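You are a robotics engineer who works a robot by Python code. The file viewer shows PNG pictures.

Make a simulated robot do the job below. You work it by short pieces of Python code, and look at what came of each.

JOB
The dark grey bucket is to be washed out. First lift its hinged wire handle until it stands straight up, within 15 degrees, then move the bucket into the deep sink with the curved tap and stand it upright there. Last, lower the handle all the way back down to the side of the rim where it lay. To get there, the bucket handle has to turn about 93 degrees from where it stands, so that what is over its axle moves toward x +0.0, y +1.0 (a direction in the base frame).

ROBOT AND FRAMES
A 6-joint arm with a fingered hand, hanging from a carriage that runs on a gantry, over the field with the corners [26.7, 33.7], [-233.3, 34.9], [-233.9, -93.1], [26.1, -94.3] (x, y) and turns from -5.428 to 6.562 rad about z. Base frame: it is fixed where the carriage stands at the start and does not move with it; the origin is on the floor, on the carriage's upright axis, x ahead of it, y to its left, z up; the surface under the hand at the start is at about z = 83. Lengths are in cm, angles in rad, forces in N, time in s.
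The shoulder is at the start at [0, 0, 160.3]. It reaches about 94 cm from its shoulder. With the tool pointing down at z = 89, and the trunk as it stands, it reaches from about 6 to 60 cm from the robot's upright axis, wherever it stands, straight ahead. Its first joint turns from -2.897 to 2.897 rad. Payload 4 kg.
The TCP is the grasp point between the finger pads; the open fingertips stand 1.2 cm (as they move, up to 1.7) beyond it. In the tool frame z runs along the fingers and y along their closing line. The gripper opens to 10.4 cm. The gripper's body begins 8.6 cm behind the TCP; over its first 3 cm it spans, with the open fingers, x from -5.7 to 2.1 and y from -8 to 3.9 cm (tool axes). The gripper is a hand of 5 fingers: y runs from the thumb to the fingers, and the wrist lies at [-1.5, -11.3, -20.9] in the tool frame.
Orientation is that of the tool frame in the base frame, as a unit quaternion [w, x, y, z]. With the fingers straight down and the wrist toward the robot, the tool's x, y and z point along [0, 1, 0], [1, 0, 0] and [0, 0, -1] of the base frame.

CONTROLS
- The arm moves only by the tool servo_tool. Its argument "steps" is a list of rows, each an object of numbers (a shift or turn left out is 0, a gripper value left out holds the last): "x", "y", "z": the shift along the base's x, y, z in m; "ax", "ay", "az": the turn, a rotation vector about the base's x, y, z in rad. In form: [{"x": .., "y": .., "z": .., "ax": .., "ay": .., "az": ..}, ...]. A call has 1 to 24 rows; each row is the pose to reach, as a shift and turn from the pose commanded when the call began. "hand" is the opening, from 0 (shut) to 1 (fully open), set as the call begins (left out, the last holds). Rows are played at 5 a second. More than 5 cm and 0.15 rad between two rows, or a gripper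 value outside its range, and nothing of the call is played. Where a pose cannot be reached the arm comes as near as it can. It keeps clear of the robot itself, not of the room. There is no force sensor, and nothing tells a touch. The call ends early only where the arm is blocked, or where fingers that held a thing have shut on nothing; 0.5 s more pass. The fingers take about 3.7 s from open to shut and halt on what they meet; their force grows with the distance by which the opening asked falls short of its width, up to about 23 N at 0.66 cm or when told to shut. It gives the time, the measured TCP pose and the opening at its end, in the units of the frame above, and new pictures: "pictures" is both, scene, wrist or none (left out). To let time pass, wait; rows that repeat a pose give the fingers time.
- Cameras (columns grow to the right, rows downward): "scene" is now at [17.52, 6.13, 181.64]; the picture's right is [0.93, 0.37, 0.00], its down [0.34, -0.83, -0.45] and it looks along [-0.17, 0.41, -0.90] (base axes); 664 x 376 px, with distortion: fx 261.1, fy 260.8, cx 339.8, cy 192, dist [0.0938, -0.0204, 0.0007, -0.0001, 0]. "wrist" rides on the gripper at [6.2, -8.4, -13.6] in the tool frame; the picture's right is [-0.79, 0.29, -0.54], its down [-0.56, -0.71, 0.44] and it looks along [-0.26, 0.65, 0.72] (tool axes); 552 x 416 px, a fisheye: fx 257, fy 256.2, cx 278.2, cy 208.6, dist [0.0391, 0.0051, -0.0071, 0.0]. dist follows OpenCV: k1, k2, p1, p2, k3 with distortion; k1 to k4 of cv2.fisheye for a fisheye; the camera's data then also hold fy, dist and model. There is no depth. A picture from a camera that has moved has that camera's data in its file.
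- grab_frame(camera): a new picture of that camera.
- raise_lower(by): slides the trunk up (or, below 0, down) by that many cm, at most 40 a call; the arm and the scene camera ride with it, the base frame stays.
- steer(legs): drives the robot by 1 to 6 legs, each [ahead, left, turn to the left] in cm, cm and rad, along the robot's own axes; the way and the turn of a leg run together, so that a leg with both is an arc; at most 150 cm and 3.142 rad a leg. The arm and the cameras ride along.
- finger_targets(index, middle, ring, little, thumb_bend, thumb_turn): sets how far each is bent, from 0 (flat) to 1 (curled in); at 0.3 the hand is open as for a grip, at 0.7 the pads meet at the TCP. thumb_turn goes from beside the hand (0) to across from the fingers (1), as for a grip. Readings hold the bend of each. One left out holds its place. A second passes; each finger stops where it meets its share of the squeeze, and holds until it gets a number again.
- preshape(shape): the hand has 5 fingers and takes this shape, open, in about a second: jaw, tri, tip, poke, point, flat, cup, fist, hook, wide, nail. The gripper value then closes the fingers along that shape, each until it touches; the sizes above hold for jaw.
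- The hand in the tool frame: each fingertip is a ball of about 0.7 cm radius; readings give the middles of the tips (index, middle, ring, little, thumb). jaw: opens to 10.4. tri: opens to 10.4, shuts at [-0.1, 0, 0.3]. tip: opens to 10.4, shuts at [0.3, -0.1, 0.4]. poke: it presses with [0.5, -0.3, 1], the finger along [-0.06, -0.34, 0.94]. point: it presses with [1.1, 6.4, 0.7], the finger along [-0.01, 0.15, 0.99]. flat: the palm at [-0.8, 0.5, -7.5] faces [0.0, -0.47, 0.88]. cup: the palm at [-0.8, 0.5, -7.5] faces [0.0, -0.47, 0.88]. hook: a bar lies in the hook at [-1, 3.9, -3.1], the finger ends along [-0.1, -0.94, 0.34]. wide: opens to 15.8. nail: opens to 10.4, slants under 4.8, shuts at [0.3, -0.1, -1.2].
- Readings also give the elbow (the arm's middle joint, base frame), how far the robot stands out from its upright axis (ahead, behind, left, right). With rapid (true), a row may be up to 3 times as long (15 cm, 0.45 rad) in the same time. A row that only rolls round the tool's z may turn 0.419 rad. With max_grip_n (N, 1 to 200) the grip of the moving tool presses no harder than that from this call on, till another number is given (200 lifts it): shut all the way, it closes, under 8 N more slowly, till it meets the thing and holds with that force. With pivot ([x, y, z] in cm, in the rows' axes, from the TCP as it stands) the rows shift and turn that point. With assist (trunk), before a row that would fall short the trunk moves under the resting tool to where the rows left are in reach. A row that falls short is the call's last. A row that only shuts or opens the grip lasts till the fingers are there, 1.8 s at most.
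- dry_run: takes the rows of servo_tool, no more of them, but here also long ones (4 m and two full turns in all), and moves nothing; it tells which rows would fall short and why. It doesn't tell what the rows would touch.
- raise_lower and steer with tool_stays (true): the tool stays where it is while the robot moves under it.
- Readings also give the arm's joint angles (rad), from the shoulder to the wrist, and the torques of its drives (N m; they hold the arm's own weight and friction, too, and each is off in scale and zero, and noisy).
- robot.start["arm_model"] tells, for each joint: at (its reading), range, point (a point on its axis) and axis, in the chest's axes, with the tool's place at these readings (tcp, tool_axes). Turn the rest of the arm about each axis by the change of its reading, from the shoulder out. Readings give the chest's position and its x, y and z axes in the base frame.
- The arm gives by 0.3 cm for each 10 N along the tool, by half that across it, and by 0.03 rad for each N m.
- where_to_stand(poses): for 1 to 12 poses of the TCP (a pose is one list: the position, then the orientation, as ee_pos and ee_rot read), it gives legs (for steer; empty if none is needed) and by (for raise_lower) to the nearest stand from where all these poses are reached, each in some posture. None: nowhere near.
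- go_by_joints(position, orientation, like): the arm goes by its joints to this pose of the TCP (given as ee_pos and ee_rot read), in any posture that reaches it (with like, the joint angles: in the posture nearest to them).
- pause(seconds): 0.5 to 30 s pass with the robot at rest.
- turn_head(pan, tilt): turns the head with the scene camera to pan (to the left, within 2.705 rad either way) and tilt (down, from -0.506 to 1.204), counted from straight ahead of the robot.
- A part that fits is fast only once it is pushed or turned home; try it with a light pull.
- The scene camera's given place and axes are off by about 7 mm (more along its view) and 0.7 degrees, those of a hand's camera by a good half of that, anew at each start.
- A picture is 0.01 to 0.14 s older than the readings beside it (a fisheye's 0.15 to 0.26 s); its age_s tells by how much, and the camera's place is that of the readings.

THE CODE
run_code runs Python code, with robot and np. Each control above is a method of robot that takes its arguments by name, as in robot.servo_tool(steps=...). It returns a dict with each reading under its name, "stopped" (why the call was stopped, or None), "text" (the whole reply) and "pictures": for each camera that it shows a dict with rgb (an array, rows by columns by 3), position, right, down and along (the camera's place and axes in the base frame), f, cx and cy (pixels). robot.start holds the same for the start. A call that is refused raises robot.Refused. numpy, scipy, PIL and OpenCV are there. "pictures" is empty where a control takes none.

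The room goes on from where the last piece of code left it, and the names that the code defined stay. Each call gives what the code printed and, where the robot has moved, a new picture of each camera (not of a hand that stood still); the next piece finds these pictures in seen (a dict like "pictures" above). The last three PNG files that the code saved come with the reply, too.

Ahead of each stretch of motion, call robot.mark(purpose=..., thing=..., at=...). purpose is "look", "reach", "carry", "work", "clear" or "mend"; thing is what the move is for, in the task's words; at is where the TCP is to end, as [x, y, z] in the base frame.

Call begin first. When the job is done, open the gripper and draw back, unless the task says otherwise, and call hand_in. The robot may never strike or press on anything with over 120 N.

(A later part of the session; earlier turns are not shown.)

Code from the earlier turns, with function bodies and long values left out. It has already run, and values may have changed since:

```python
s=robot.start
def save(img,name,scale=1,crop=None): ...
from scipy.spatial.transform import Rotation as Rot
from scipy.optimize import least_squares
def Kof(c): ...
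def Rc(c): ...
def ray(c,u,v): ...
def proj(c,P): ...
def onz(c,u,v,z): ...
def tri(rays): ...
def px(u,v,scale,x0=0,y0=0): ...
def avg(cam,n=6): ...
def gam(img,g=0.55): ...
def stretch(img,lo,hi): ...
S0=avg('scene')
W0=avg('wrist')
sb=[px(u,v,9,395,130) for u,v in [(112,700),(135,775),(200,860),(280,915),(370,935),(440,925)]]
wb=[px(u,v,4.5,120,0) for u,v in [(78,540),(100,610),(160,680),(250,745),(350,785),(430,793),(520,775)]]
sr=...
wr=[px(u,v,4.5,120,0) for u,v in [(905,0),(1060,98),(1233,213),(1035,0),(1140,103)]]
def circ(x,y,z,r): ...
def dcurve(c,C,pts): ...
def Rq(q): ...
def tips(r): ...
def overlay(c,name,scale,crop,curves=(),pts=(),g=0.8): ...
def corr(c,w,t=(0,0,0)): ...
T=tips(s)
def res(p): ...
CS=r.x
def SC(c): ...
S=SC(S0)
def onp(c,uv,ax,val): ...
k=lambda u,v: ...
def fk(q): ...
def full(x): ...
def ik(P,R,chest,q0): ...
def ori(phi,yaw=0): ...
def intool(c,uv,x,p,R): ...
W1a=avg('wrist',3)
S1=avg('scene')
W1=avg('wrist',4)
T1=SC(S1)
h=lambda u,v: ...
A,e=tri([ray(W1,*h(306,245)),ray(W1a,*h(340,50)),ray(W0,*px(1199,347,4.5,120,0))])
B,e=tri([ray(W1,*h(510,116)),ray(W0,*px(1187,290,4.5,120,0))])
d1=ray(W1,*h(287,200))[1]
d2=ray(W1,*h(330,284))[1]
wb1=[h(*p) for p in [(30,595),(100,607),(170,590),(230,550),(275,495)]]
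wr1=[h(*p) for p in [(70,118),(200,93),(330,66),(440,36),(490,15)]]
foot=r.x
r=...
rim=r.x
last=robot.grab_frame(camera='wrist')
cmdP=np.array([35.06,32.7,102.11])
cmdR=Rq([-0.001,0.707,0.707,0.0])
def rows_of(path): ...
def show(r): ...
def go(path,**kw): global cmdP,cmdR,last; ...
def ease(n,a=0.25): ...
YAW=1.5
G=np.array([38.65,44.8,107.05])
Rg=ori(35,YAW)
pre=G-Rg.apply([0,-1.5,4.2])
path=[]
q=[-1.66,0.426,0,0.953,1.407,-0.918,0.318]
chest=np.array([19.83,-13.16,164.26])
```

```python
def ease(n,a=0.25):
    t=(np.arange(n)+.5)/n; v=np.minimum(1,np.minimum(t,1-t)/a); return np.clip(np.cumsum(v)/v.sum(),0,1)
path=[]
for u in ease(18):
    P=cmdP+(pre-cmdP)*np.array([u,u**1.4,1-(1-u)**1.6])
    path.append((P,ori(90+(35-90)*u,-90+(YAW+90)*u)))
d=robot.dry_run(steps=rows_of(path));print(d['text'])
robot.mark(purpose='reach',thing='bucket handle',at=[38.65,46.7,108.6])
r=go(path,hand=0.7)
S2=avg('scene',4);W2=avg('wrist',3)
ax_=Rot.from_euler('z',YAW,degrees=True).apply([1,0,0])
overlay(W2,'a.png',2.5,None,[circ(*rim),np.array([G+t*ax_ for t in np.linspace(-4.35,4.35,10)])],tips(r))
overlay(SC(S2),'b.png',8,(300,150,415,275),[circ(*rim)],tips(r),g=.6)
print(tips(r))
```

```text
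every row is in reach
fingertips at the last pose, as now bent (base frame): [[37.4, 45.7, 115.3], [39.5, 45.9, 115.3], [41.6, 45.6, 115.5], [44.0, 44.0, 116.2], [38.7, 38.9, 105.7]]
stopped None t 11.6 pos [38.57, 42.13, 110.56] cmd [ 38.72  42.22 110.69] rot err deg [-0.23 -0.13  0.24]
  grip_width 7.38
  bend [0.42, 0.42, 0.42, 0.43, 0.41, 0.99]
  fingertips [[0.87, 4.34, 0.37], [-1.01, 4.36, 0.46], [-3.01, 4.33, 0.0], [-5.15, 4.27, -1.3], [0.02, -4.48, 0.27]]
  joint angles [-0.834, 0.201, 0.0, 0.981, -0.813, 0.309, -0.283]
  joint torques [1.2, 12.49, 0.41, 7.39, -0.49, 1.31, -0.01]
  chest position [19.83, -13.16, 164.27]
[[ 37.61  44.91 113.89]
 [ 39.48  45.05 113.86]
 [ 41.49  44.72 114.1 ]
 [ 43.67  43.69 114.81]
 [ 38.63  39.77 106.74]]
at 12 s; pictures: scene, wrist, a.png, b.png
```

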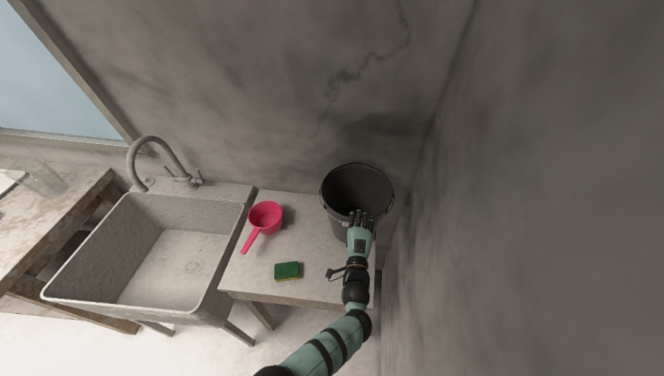

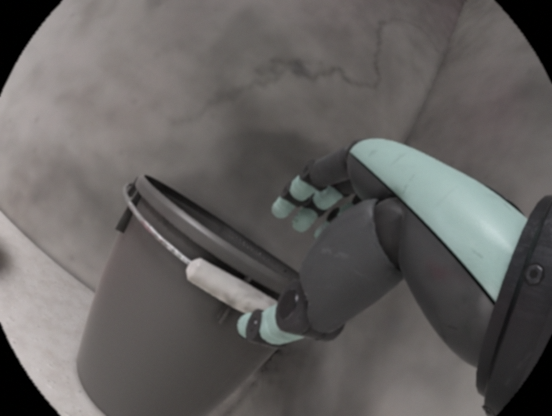

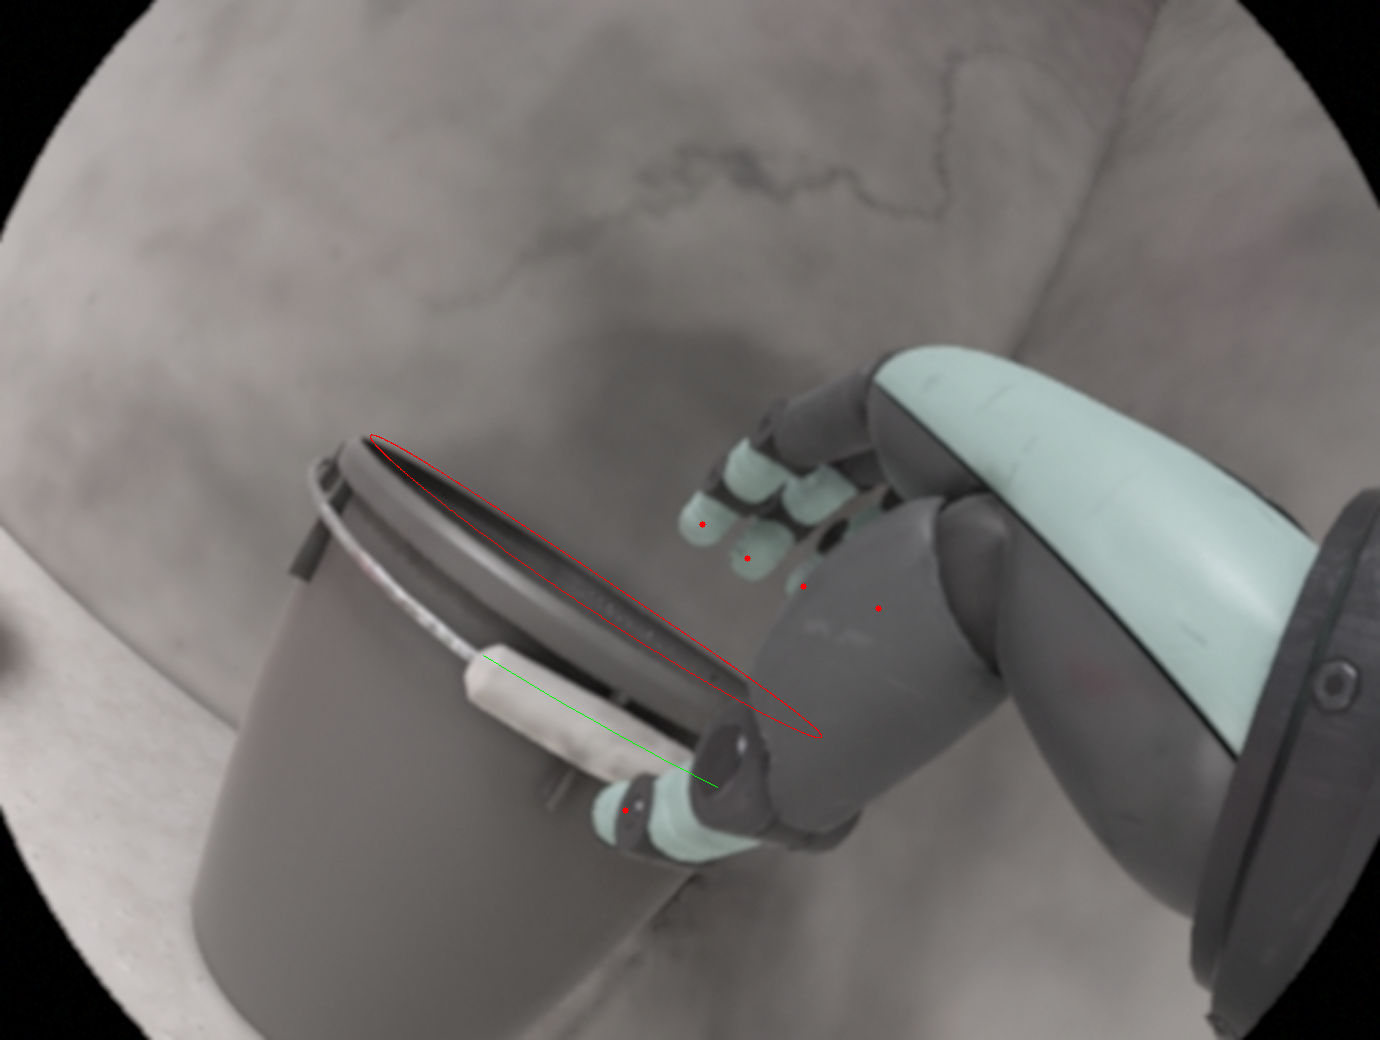

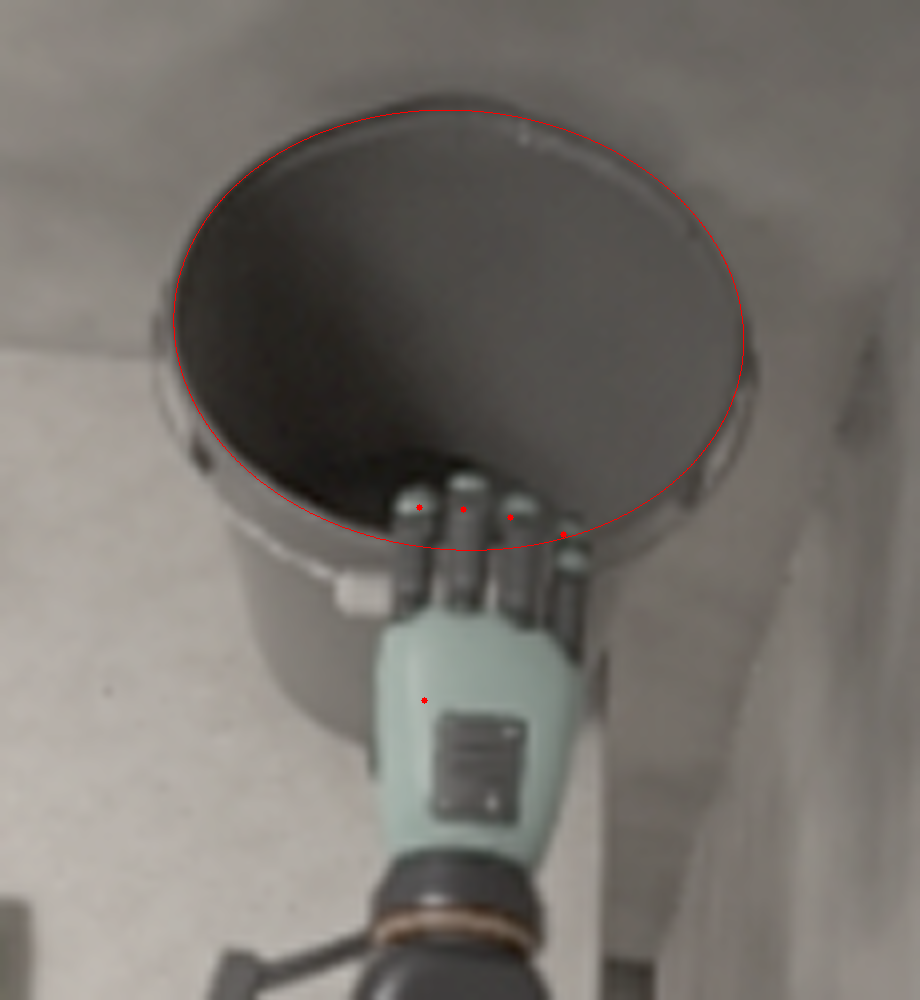

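```python
r2=r
save(gam(W2['rgb'],.8),'a.png',6,(105,160,335,360))
b9=lambda u,v:px(u,v,9,395,130); c45=lambda u,v:px(u,v,4.5,120,0); t10=lambda u,v:px(u,v,10,310,150)
cams=dict(W0=W0,W1=W1,W1a=W1a,W2=W2,S0=S0,S1=S1,S2=S2)
feats=dict(
 A=[('W0',c45(1199,347)),('W1',h(306,245)),('W1a',h(340,50)),('W2',h(484,676)),('S0',b9(368,781)),('S1',t10(322,742))],
 B=[('W0',c45(1187,290)),('W1',h(512,115)),('S0',b9(636,862)),('S1',t10(573,756))],
 ribc=[('W0',c45(1087,354)),('W1a',h(405,120)),('W2',h(553,807))],
 ribt=[('S0',b9(200,518)),('W0',c45(962,128))],
 ribb=[('S0',b9(172,562)),('W0',c45(795,320))],
 lug=[('W0',c45(538,45)),('W2',h(290,572))],
 tc=[('W1',h(692,625)),('W1a',h(728,603)),('S1',h(932,764)),('S0',h(1107,767))],
 soap=[('W1',h(512,635)),('W1a',h(535,612)),('S0',h(1068,674)),('S1',h(887,692))],
 FL=[('S0',k(100,915)),('S1',h(108,737))],BL=[('S0',k(530,400)),('S1',h(320,484))],fBL=[('S0',k(690,645)),('S1',h(412,574))],
 spout=[('S0',k(668,440)),('S1',h(364,473))],spot=[('S0',k(873,821)),('S1',h(501,625))])
known=[('W0',tips(s)[0],h(714,484)),('W0',tips(s)[1],h(765,521)),('W2',tips(r2)[0],h(701,524)),('W2',tips(r2)[1],h(750,559)),('W2',tips(r2)[4],h(622,813)),('S0',T[4],px(76,335,12,350,170)),('S0',T[3],px(405,618,12,350,170))]
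names=list(feats);X0=np.array([tri([ray(cams[c_] if c_[0]=='W' else SC(cams[c_]),*uv) for c_,uv in feats[n]])[0] for n in names])
wb2=[h(*p) for p in [(193,925),(205,970),(230,1005),(265,1037)]]
sr1=[t10(*p) for p in [(122,410),(160,540),(280,640),(480,685),(680,640),(790,550),(831,420),(780,280),(660,185),(250,195),(160,280)]]
cn=list(cams)
def mk(p):
    C={}
    for i,n in enumerate(cn):
        o=0 if n[0]=='W' else 6
        C[n]=corr(cams[n],p[o:o+3]+p[18+6*i:21+6*i],p[o+3:o+6]+p[21+6*i:24+6*i])
    return C
N0=18+6*len(cn)
def res(p):
    C=mk(p);X=p[N0:].reshape(-1,3);out=[]
    for n,x in zip(names,X):
        for c_,uv in feats[n]: out+=list((proj(C[c_],x)[0]-uv)/(1.0 if c_[0]=='W' else .5))
    for c_,P,uv in known: out+=list((proj(C[c_],P)[0]-uv)/1.5)
    bx,by,zf,rf,zr,rr=p[12:18];F=circ(bx,by,zf,rf);Rm=circ(bx,by,zr,rr)
    out+=list(dcurve(C['W0'],F,wb))+list(dcurve(C['W1'],F,wb1))+list(dcurve(C['W2'],F,wb2))+list(dcurve(C['S0'],F,sb))
    out+=list(dcurve(C['S0'],Rm,sr))+list(dcurve(C['S1'],Rm,sr1))+list(dcurve(C['W0'],Rm,wr)/2)+list(dcurve(C['W1'],Rm,wr1)/3)
    e=p[18:N0].reshape(-1,6)
    return np.r_[out,p[:3]/.007,p[3:6]/.35,p[6:9]/.012,p[9:12]/.7,(e[:,:3]/.002).ravel(),(e[:,3:]/.1).ravel()]
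sol=least_squares(res,np.r_[np.zeros(6),CS,38.3,59.3,83.5,10.3,109.8,13.6,np.zeros(6*len(cn)),X0.ravel()],loss='soft_l1',x_scale='jac')
p=sol.x;print('wrist',p[:3]*100,p[3:6],'scene',p[6:9]*100,p[9:12]);print('bucket',p[12:18]);print(np.abs(sol.fun).max(),np.sqrt((sol.fun**2).mean()))
for n,x in zip(names,p[N0:].reshape(-1,3)): print(n,x)
CW=p[:6].copy();CS=p[6:12].copy()
def WC(c): return corr(c,CW[:3],CW[3:])
```

```text
wrist [0.29 0.04 0.36] [0.06 0.05 0.52] scene [0.24 0.85 0.11] [ 0.38 -0.06  0.  ]
bucket [ 38.22  59.26  83.27  10.27 109.42  13.64]
32.68583726946032 2.443227536239157
A [ 34.68  44.5  106.8 ]
B [ 43.02  44.88 106.79]
ribc [ 38.73  45.44 103.79]
ribt [ 26.62  51.74 108.16]
ribb [ 26.66  51.85 103.77]
lug [ 28.27  58.68 104.5 ]
tc [48.31 25.   83.69]
soap [40.85 34.66 84.54]
FL [-69.64  16.47  84.71]
BL [-69.62  62.73  85.  ]
fBL [-66.17  60.42  56.13]
spout [-38.86  49.06 109.51]
spot [-41.51  50.45  56.44]
at 12 s; pictures: a.png
```

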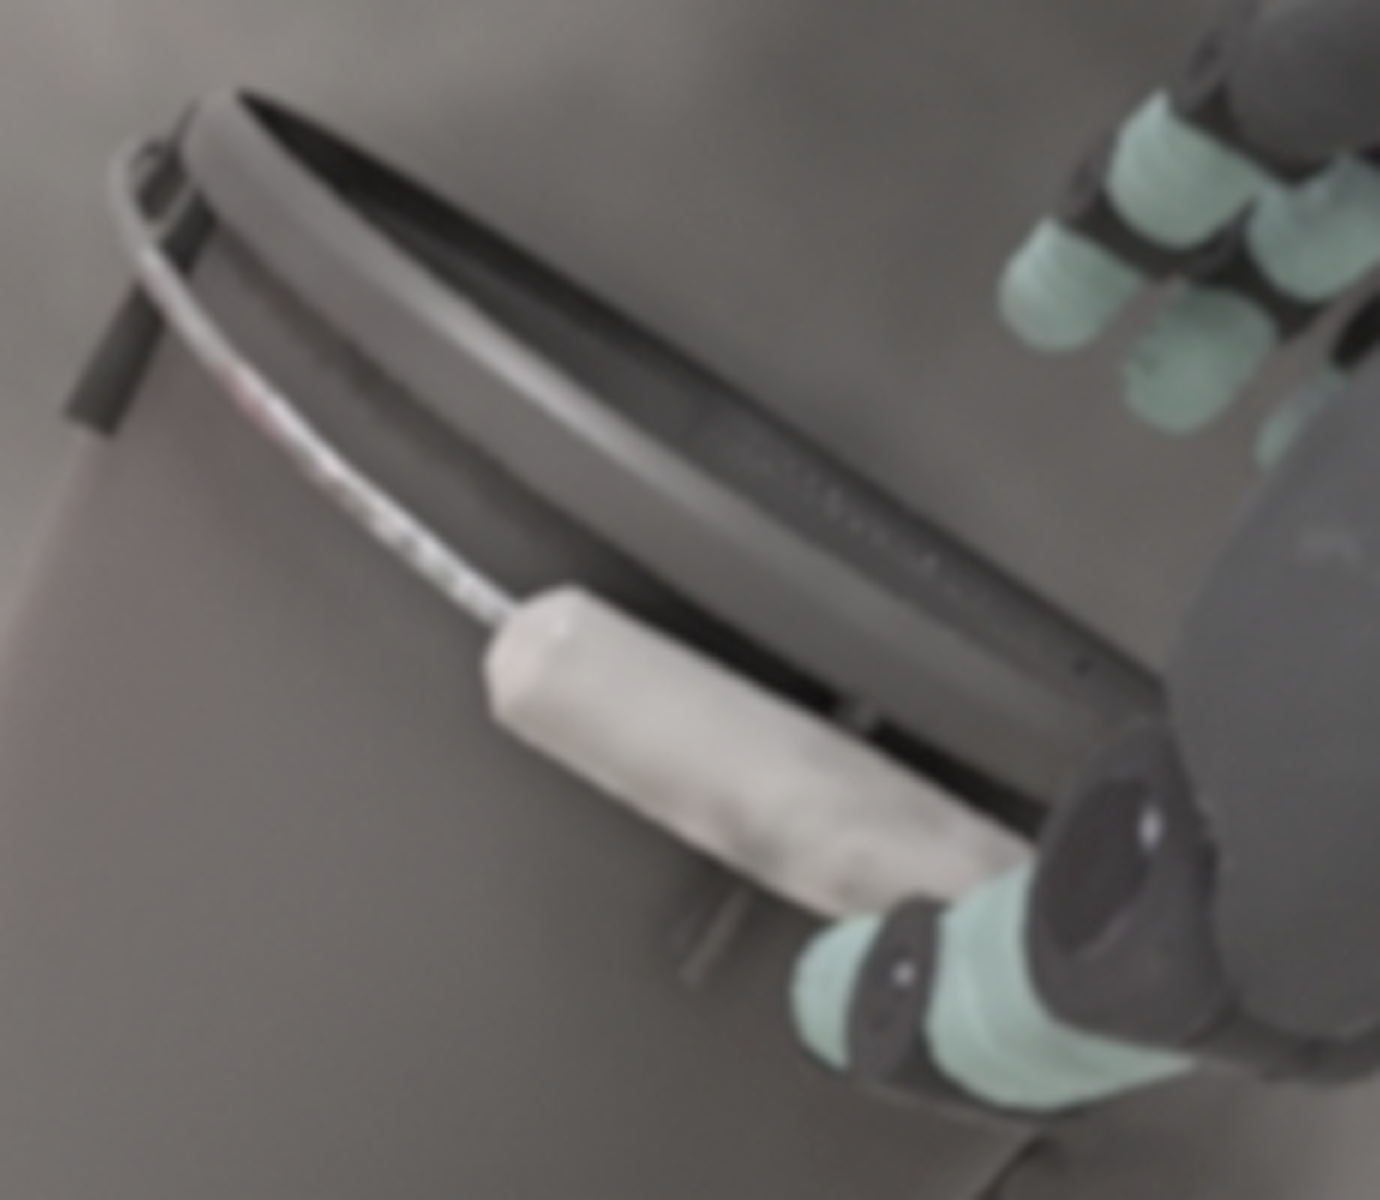

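```python
del feats['lug']
a6=lambda u,v:px(u,v,6,105,160)
feats['A'][3]=('W2',a6(535,655))
names=list(feats);X0=np.array([tri([ray(WC(cams[c_]) if c_[0]=='W' else SC(cams[c_]),*uv) for c_,uv in feats[n]])[0] for n in names])
sol=least_squares(res,np.r_[CW,CS,38.3,59.3,83.5,10.3,109.8,13.6,np.zeros(6*len(cn)),X0.ravel()],loss='soft_l1',x_scale='jac')
p=sol.x;print('wrist',p[:3]*100,p[3:6],'scene',p[6:9]*100,p[9:12]);print('bucket',p[12:18]);print(np.abs(sol.fun).max(),np.sqrt((sol.fun**2).mean()));print(sol.fun[:40])
for n,x in zip(names,p[N0:].reshape(-1,3)): print(n,x)
CW=p[:6].copy();CS=p[6:12].copy();BK=p[12:18].copy()
C=mk(p)
# wire points put on the handle's plane
for c_,uvs in [('W2',[a6(500,615),a6(330,475),a6(200,340),a6(120,190)]),('W0',[c45(630,0),c45(900,180),c45(1100,303)]),('W1',[h(10,312),h(140,277),h(260,240)]),('S1',[t10(100,420),t10(245,690),t10(795,580),t10(835,470)])]:
    for uv in uvs:
        o,d=ray(C[c_],*uv);n=np.array([0,-np.sin(.052),np.cos(.052)]);P=o+d*((np.array([38.8,44.65,106.8])-o)@n)/(d@n);print(c_,P,round(np.hypot(*(P[:2]-BK[:2])),2))
```

```text
wrist [ 0.23 -0.11  0.18] [0.1  0.04 0.44] scene [0.24 0.81 0.11] [ 0.38 -0.11 -0.09]
bucket [ 38.17  59.29  83.22  10.28 109.48  13.65]
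6.505467944373507 0.7147873382167761
[ 0.47  0.46 -0.86 -0.21  0.18  0.41 -0.05 -0.53  1.55  0.75  2.49 -0.16 -3.01 -6.51  0.58 -0.08 -0.49  0.56 -1.15  0.34 -0.49  0.56  0.4  -1.15 -1.21  0.33
  0.39 -1.78  0.12  0.46 -0.19  0.36 -0.06 -0.18  0.4  -0.54 -0.24 -0.24 -0.07  0.6 ]
A [ 34.66  44.51 106.85]
B [ 42.98  44.89 106.84]
ribc [ 38.77  45.47 103.78]
ribt [ 26.57  51.76 108.23]
ribb [ 26.61  51.87 103.83]
tc [48.28 25.01 83.73]
soap [40.8  34.66 84.59]
FL [-69.74  16.44  84.79]
BL [-69.68  62.7   85.14]
fBL [-66.26  60.39  56.24]
spout [-38.9   49.02 109.64]
spot [-41.6   50.43  56.53]
W2 [ 34.11  45.21 106.83] 14.66
W2 [ 31.37  46.23 106.88] 14.72
W2 [ 28.65  48.03 106.98] 14.75
W2 [ 25.03  52.86 107.23] 14.63
W0 [ 23.75  56.46 107.41] 14.7
W0 [ 25.5   51.98 107.18] 14.63
W0 [ 29.59  47.78 106.96] 14.36
W1 [ 30.02  47.06 106.93] 14.7
W1 [ 32.01  45.97 106.87] 14.68
W1 [ 34.17  45.17 106.83] 14.68
S1 [ 23.91  57.54 107.47] 14.37
S1 [ 31.18  46.23 106.88] 14.81
S1 [ 50.94  53.44 107.26] 14.04
S1 [ 52.4   58.65 107.53] 14.24
at 12 s; pictures: none, as the robot has not moved
```

```python
YAW=2.0;H=np.array([38.2,59.3,107.6]);RH=14.68
def gpos(thd,H_=None,yaw=None):
    H_=H if H_ is None else H_; yaw=YAW if yaw is None else yaw
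    t=np.radians(thd);return H_+Rot.from_euler('z',yaw,degrees=True).apply([0,-RH*np.cos(t),RH*np.sin(t)])
def hold(thd,phi,gy,gz,H_=None,yaw=None):
    R=ori(phi,YAW if yaw is None else yaw);return (gpos(thd,H_,yaw)-R.apply([0,gy,gz]),R)
def wire(thd,H_=None,yaw=None):
    H_=H if H_ is None else H_; yaw=YAW if yaw is None else yaw
    a=np.linspace(0,np.pi,60);t=np.radians(thd)
    return H_+Rot.from_euler('z',yaw,degrees=True).apply(np.stack([14.6*np.cos(a),-RH*np.sin(a)*np.cos(t),RH*np.sin(a)*np.sin(t)],1))
P1,R1=hold(-3,35,-2.15,-0.8);print(P1)
path=[(cmdP+(P1-cmdP)*u+R1.apply([0,0.25,0])*np.sin(np.pi*u)*-1,R1) for u in ease(7,.4)]
print(robot.dry_run(steps=rows_of(path))['text'])
robot.mark(purpose='reach',thing='bucket handle',at=P1.tolist())
r=go(path)
W3=avg('wrist',3)
overlay(WC(W3),'a.png',4,(70,110,400,400),[circ(BK[0],BK[1],BK[4],BK[5]),wire(-3)],tips(r))
print(tips(r))
```

```text
[ 38.65  46.54 108.13]
every row is in reach
fingertips at the last pose, as now bent (base frame): [[37.5, 49.2, 111.4], [39.4, 49.3, 111.5], [41.4, 49.0, 111.6], [43.7, 48.0, 112.4], [38.6, 44.2, 104.3]]
stopped None t 13.5 pos [38.49, 46.44, 108.11] cmd [ 38.65  46.54 108.13] rot err deg [-0.23 -0.09  0.15]
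  grip_width 7.38
  bend [0.42, 0.42, 0.42, 0.43, 0.41, 0.99]
  fingertips [[0.87, 4.34, 0.37], [-1.01, 4.36, 0.46], [-3.01, 4.33, 0.0], [-5.15, 4.27, -1.3], [0.02, -4.48, 0.27]]
  joint angles [-0.897, 0.468, 0.0, 0.426, -0.85, 0.524, -0.492]
  joint torques [0.61, 15.96, 0.09, 6.2, -0.94, 1.16, 0.03]
  chest position [19.83, -13.16, 164.27]
[[ 37.51  49.21 111.44]
 [ 39.39  49.37 111.41]
 [ 41.4   49.05 111.65]
 [ 43.58  48.03 112.36]
 [ 38.56  44.08 104.29]]
at 13 s; pictures: scene, wrist, a.png
```

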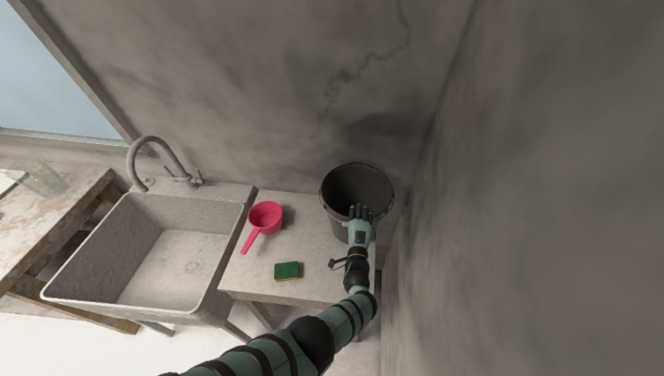

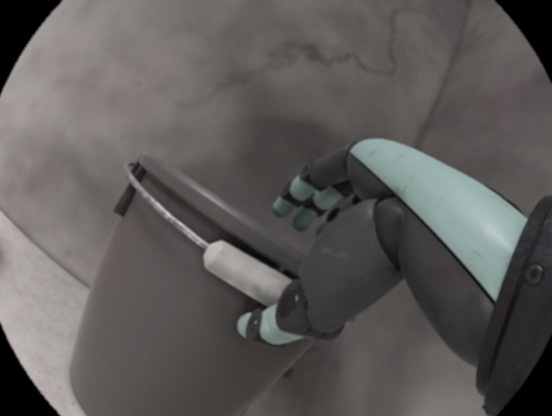

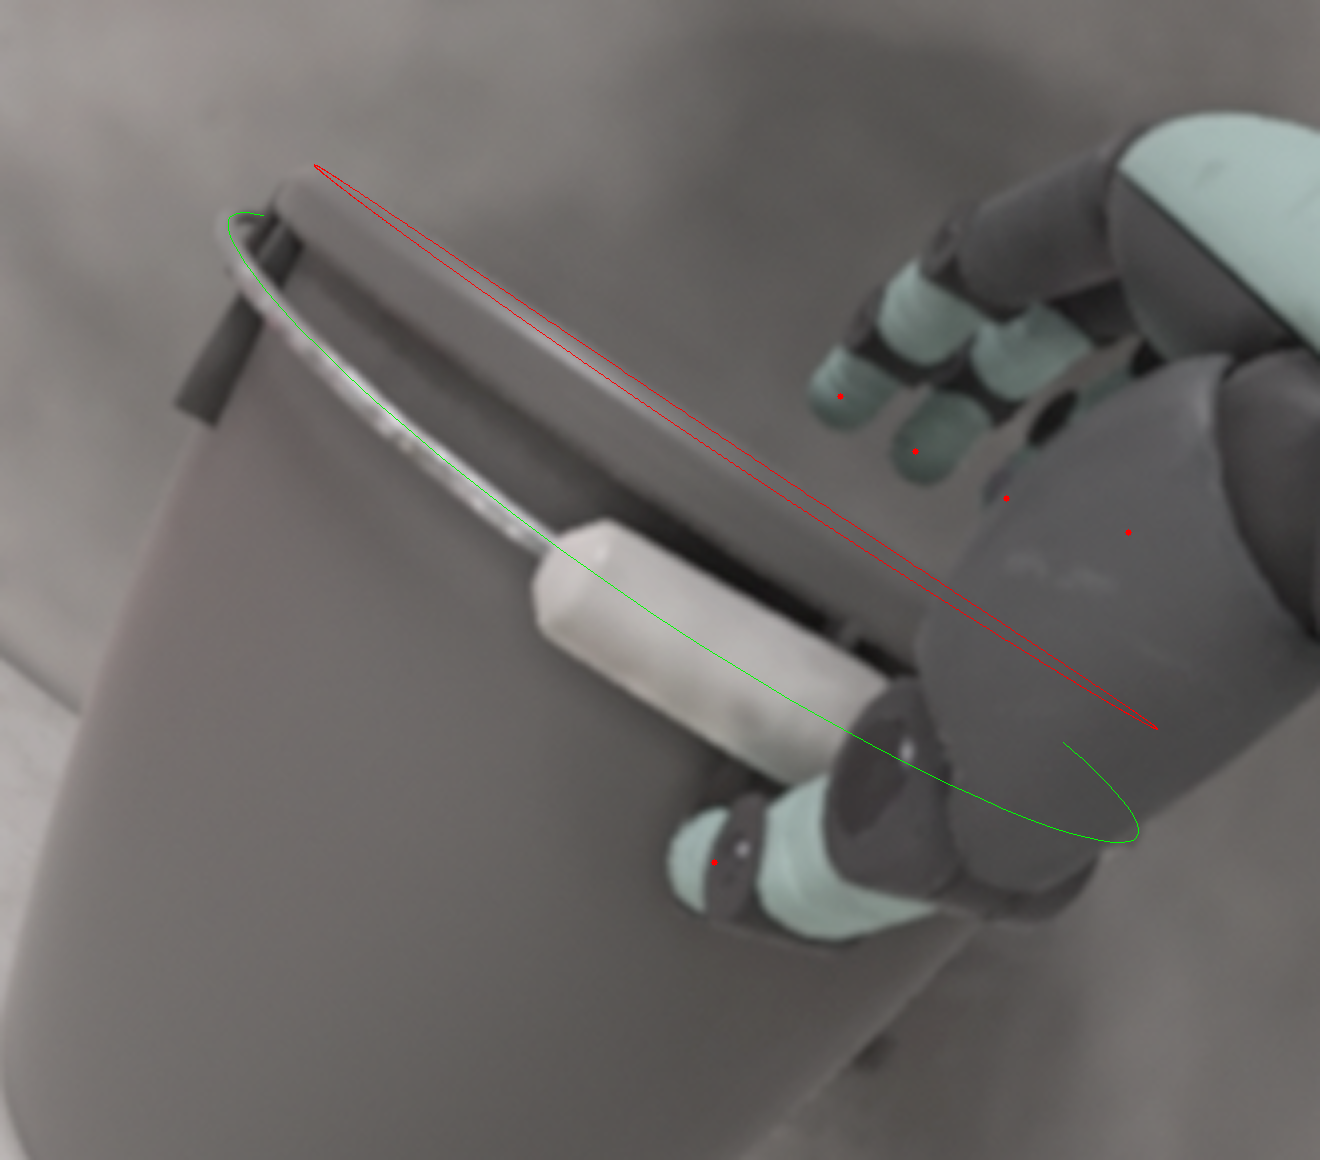

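```python
tt=np.array([0,-4.48,0.27])
def bythumb(ang,rad,phi):
    R=ori(phi,YAW);t=np.radians(ang)
    return (H+Rot.from_euler('z',YAW,degrees=True).apply([0,-rad*np.cos(t),rad*np.sin(t)])-R.apply(tt),R)
t0=cmdP+cmdR.apply(tt)-H;a0=np.degrees(np.arctan2(t0[2],-t0[1]));print(a0,np.linalg.norm(t0))
path=[]
for u in ease(14):
    a=a0+(30-a0)*u
    path.append(bythumb(a,np.interp(a,[a0,-5,0,7,15,30],[np.linalg.norm(t0),15.05,14.98,15.02,14.6,13.9]),np.interp(a,[a0,7,30],[35,36,44])))
print(robot.dry_run(steps=rows_of(path))['text'])
robot.mark(purpose='work',thing='bucket handle',at=gpos(90).tolist())
r=go(path)
W4=avg('wrist',3);S4=avg('scene',3)
RIM=circ(BK[0],BK[1],BK[4],BK[5]);FOOT=circ(BK[0],BK[1],BK[2],BK[3])
overlay(WC(W4),'a.png',4,(60,120,390,410),[RIM,wire(38),FOOT],tips(r))
overlay(SC(S4),'b.png',8,(300,140,415,265),[RIM,wire(38),FOOT],g=.6)
```

```text
-12.2855088871835 15.473763191497799
every row is in reach
fingertips at the last pose, as now bent (base frame): [[37.4, 53.4, 120.8], [39.3, 53.5, 120.8], [41.3, 53.2, 121.0], [43.5, 52.3, 122.0], [38.5, 47.3, 114.6]]
stopped None t 16.6 pos [38.44, 50.12, 117.91] cmd [ 38.52  50.19 117.96] rot err deg [-0.05 -0.13  0.06]
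  grip_width 7.24
  bend [0.42, 0.42, 0.42, 0.43, 0.42, 0.99]
  fingertips [[0.87, 4.34, 0.37], [-1.01, 4.36, 0.46], [-3.01, 4.33, 0.0], [-5.15, 4.27, -1.3], [0.05, -4.59, 0.26]]
  joint angles [-0.993, 0.291, 0.0, 1.234, -0.613, -0.084, -0.028]
  joint torques [0.12, 15.81, 0.3, 7.55, 0.05, 1.6, -0.06]
  chest position [19.83, -13.16, 164.27]
at 17 s; pictures: scene, wrist, a.png, b.png
```

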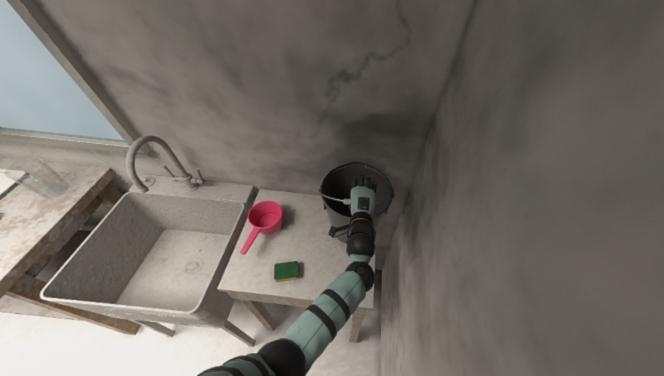

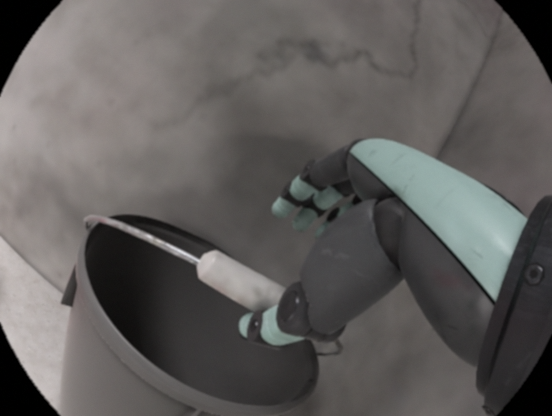

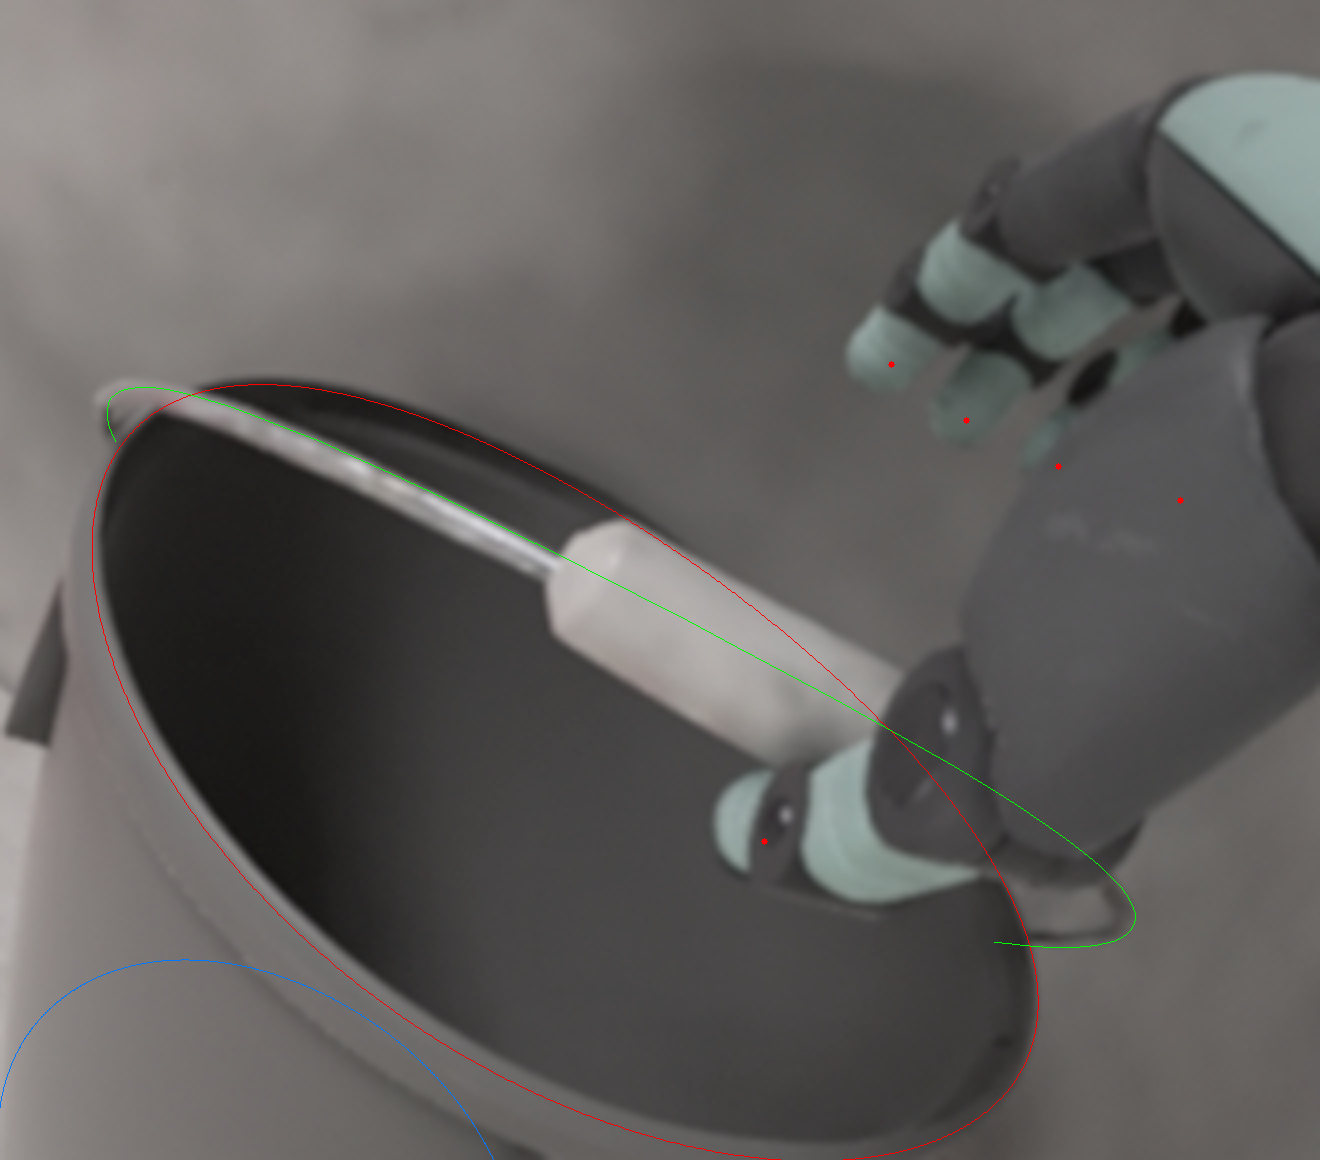

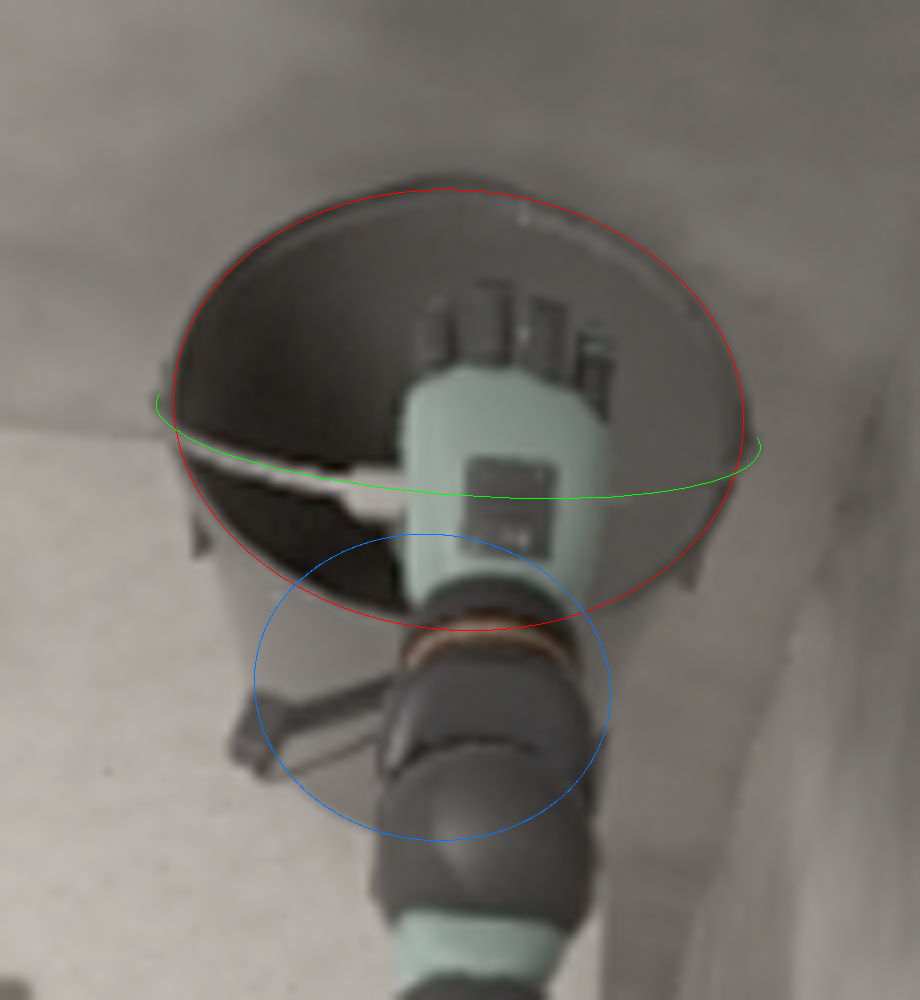

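```python
print('grip in tool',Rq(r['ee_rot']).inv().apply(gpos(37)-np.array(r['ee_pos'])))
P1,R1=hold(38,38,0,-0.85)
path=[(cmdP+(P1-cmdP)*u,ori(44-6*u,YAW)) for u in ease(11,.15)]
robot.mark(purpose='reach',thing='bucket handle',at=P1.tolist())
r=go(path,hand=0.1)
W5=avg('wrist',3);S5=avg('scene',3)
overlay(WC(W5),'a.png',4,(60,120,390,410),[RIM,wire(38)],tips(r))
overlay(SC(S5),'b.png',8,(300,140,415,265),[RIM,wire(38),FOOT],g=.6)
```

```text
grip in tool [-0.07 -2.83 -0.8 ]
stopped None t 19.3 pos [38.6, 48.39, 116.01] cmd [ 38.58  48.41 116.11] rot err deg [-0.15 -0.14  0.1 ]
  grip_width 0.25
  bend [0.71, 0.73, 0.72, 0.71, 0.6, 1.0]
  fingertips [[0.47, -0.11, 0.37], [-0.99, -0.45, 0.22], [-2.58, -0.13, 0.13], [-4.46, 0.36, -1.18], [0.08, -1.67, 0.21]]
  joint angles [-0.955, 0.265, 0.0, 1.134, -0.658, 0.115, -0.106]
  joint torques [0.46, 14.87, 0.35, 8.3, 0.0, 1.39, 0.03]
  chest position [19.83, -13.16, 164.27]
at 19 s; pictures: scene, wrist, a.png, b.png
```

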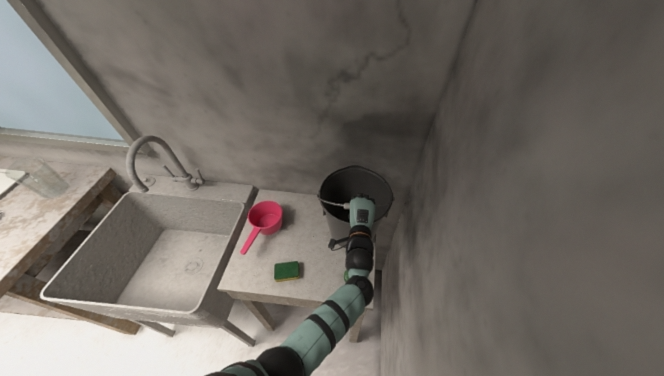

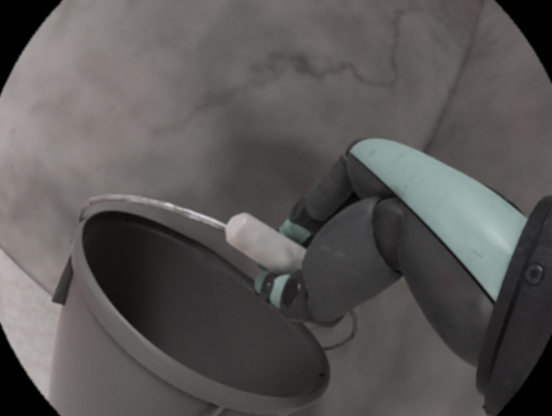

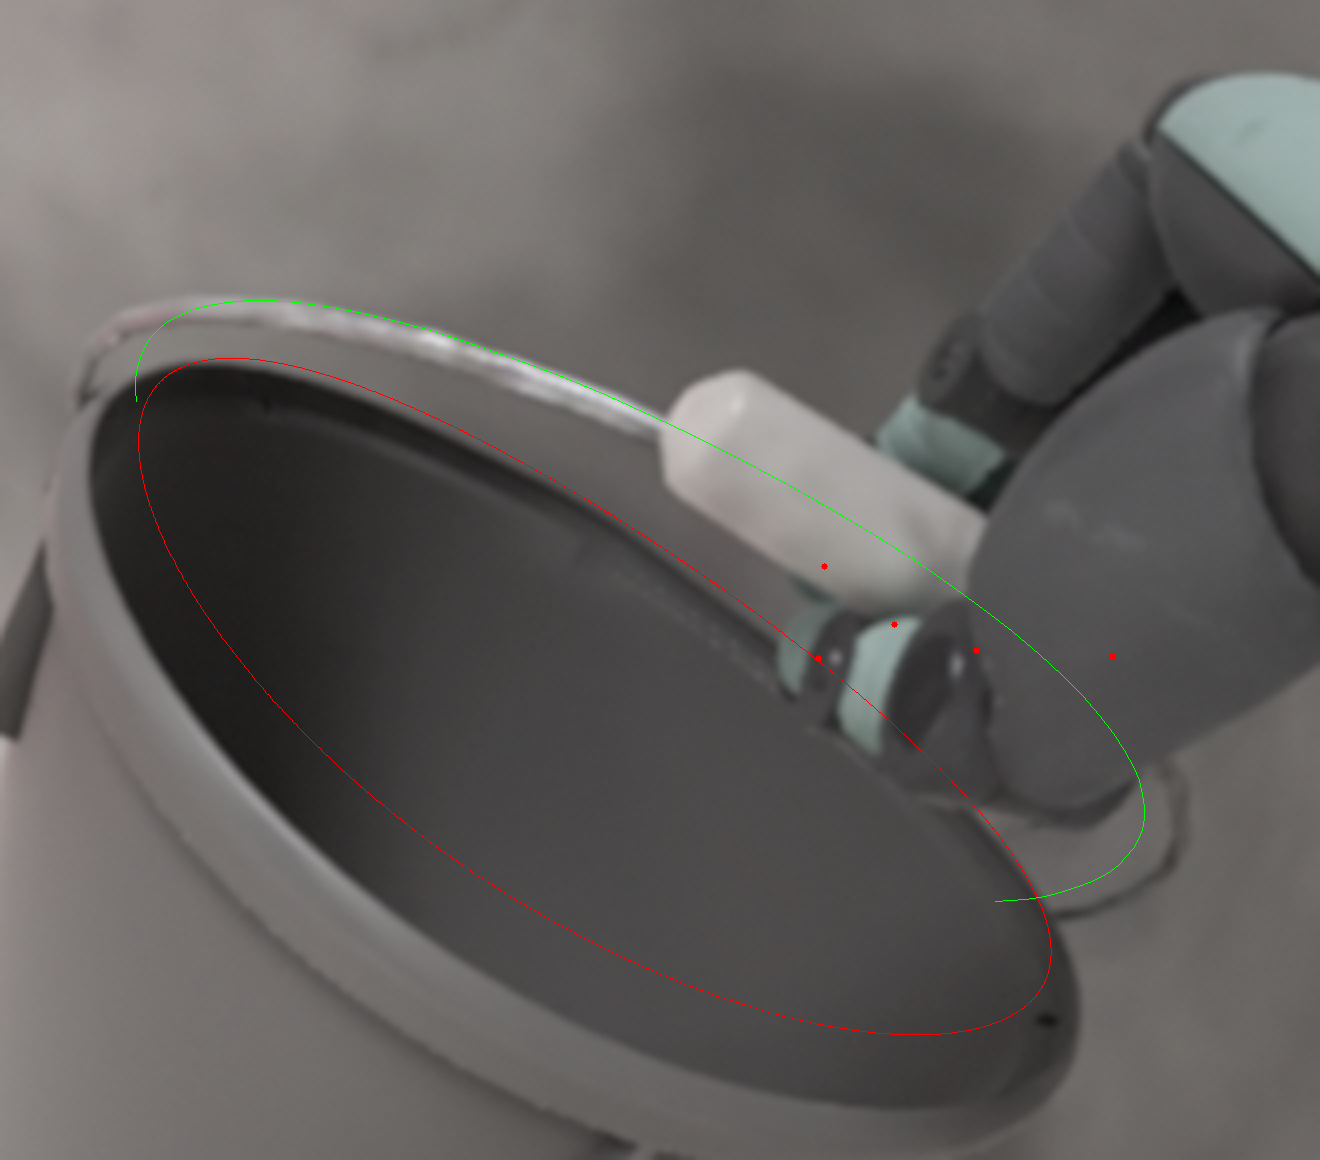

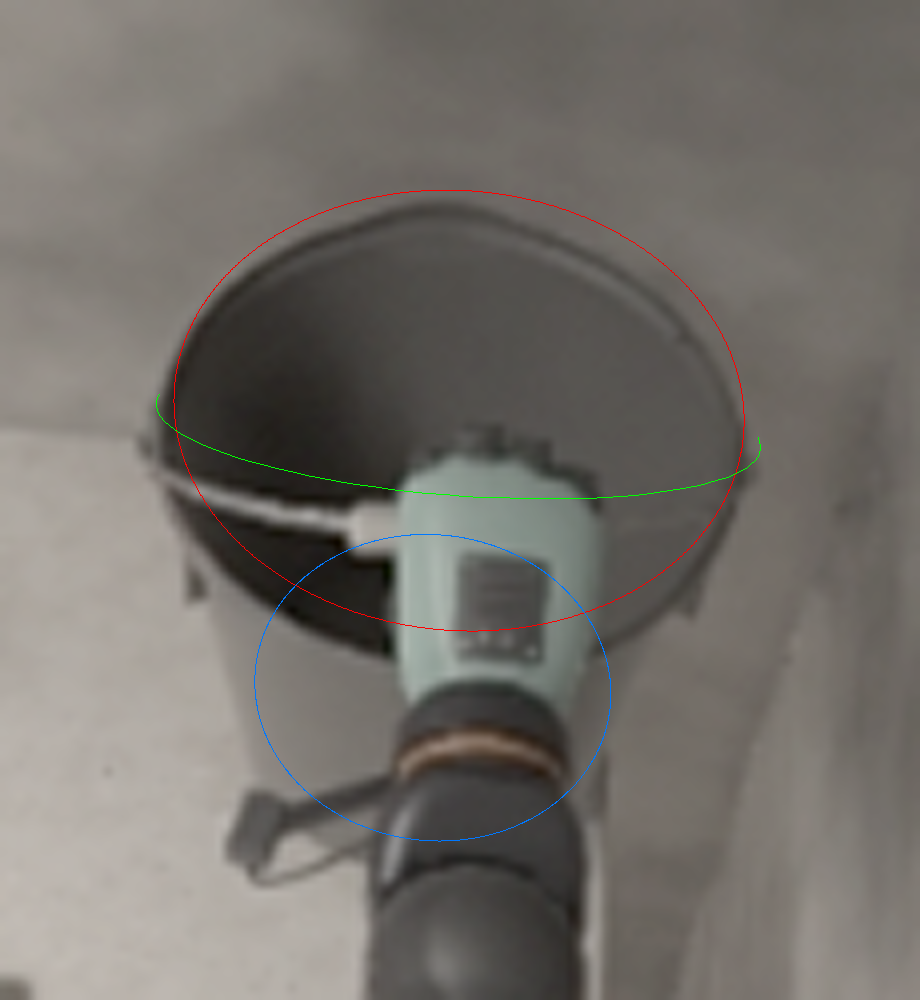

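```python
r5=r
ZR=BK[4]-H[2];ZF=BK[2]-H[2]
def model(p):
    # hinge centre xyz, tilt x, tilt y, yaw (deg), handle angle (deg)
    R=Rot.from_euler('xyz',p[3:6],degrees=True);c=np.array(p[:3]);t=np.radians(p[6])
    f=lambda X:R.apply(X)+c
    return dict(rim=f(circ(0,0,ZR,BK[5])),foot=f(circ(0,0,ZF,BK[3])),wire=f(wire(p[6],np.zeros(3),0)),A=f([-4.1,-RH*np.cos(t),RH*np.sin(t)]),G=f([0,-RH*np.cos(t),RH*np.sin(t)]))
def fitb(obs,p0,sig):
    p0=np.array(p0,float)
    def f(p):
        M=model(p);out=[]
        for c,key,pts,sg in obs:
            out+=list(((proj(c,M[key])[0]-pts) if key=='A' else dcurve(c,M[key],pts))/sg)
        return np.r_[out,(p-p0)/np.array(sig)]
    so=least_squares(f,p0,loss='soft_l1');print('fit',so.x,'rms',np.sqrt((so.fun**2).mean()).round(2));return so.x
w4=lambda L:[px(u,v,4,60,120) for u,v in L]; s8=lambda L:[px(u,v,8,300,140) for u,v in L]
cw,cs=WC(W5),SC(S5)
obs=[(cw,'rim',w4([(200,363),(350,400),(500,464),(760,634),(1040,900),(82,480),(130,640),(215,785),(330,900),(500,1015),(700,1095),(900,1128),(1072,1020)]),1.5),
(cw,'wire',w4([(655,422),(540,378),(430,340),(300,312),(200,305),(115,325),(85,375),(1182,810),(1150,880),(1070,913)]),1),
(cw,'A',w4([(705,428)])[0],1),
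(cs,'rim',s8([(163,430),(200,315),(280,250),(600,258),(690,325),(742,440),(700,575),(620,645),(360,655),(250,600),(185,520)]),.7),
(cs,'wire',s8([(200,497),(280,517),(345,523)]),.7),(cs,'A',s8([(354,527)])[0],.7)]
p5=fitb(obs,[38,57.3,107.6,0,0,2,38],[5,5,5,10,10,10,20])
M=model(p5);print('grip in tool',Rq(r['ee_rot']).inv().apply(M['G']-np.array(r['ee_pos'])),'foot low',M['foot'][:,2].min(),M['foot'].mean(0))
p5b=fitb(obs,[38,57.3,107.6,0,0,2,38],[5,5,.01,.01,.01,10,20])
Mb=model(p5b);print('grip in tool',Rq(r['ee_rot']).inv().apply(Mb['G']-np.array(r['ee_pos'])))
overlay(cw,'a.png',3.5,(10,120,390,416),[M['rim'],M['wire'],M['foot'],Mb['foot'],FOOT],tips(r))
overlay(cs,'b.png',8,(300,140,415,265),[M['rim'],M['wire'],M['foot'],Mb['foot'],FOOT],g=.6)
```

```text
fit [ 38.01  57.23 107.5    0.91  -0.07   4.73  40.5 ] rms 0.77
grip in tool [-0.25 -0.85 -2.44] foot low 82.95352818812557 [38.02 57.62 83.12]
fit [ 38.    57.03 107.6    0.    -0.     4.7   39.15] rms 1.06
grip in tool [-0.24 -1.01 -2.66]
at 19 s; pictures: a.png, b.png
```

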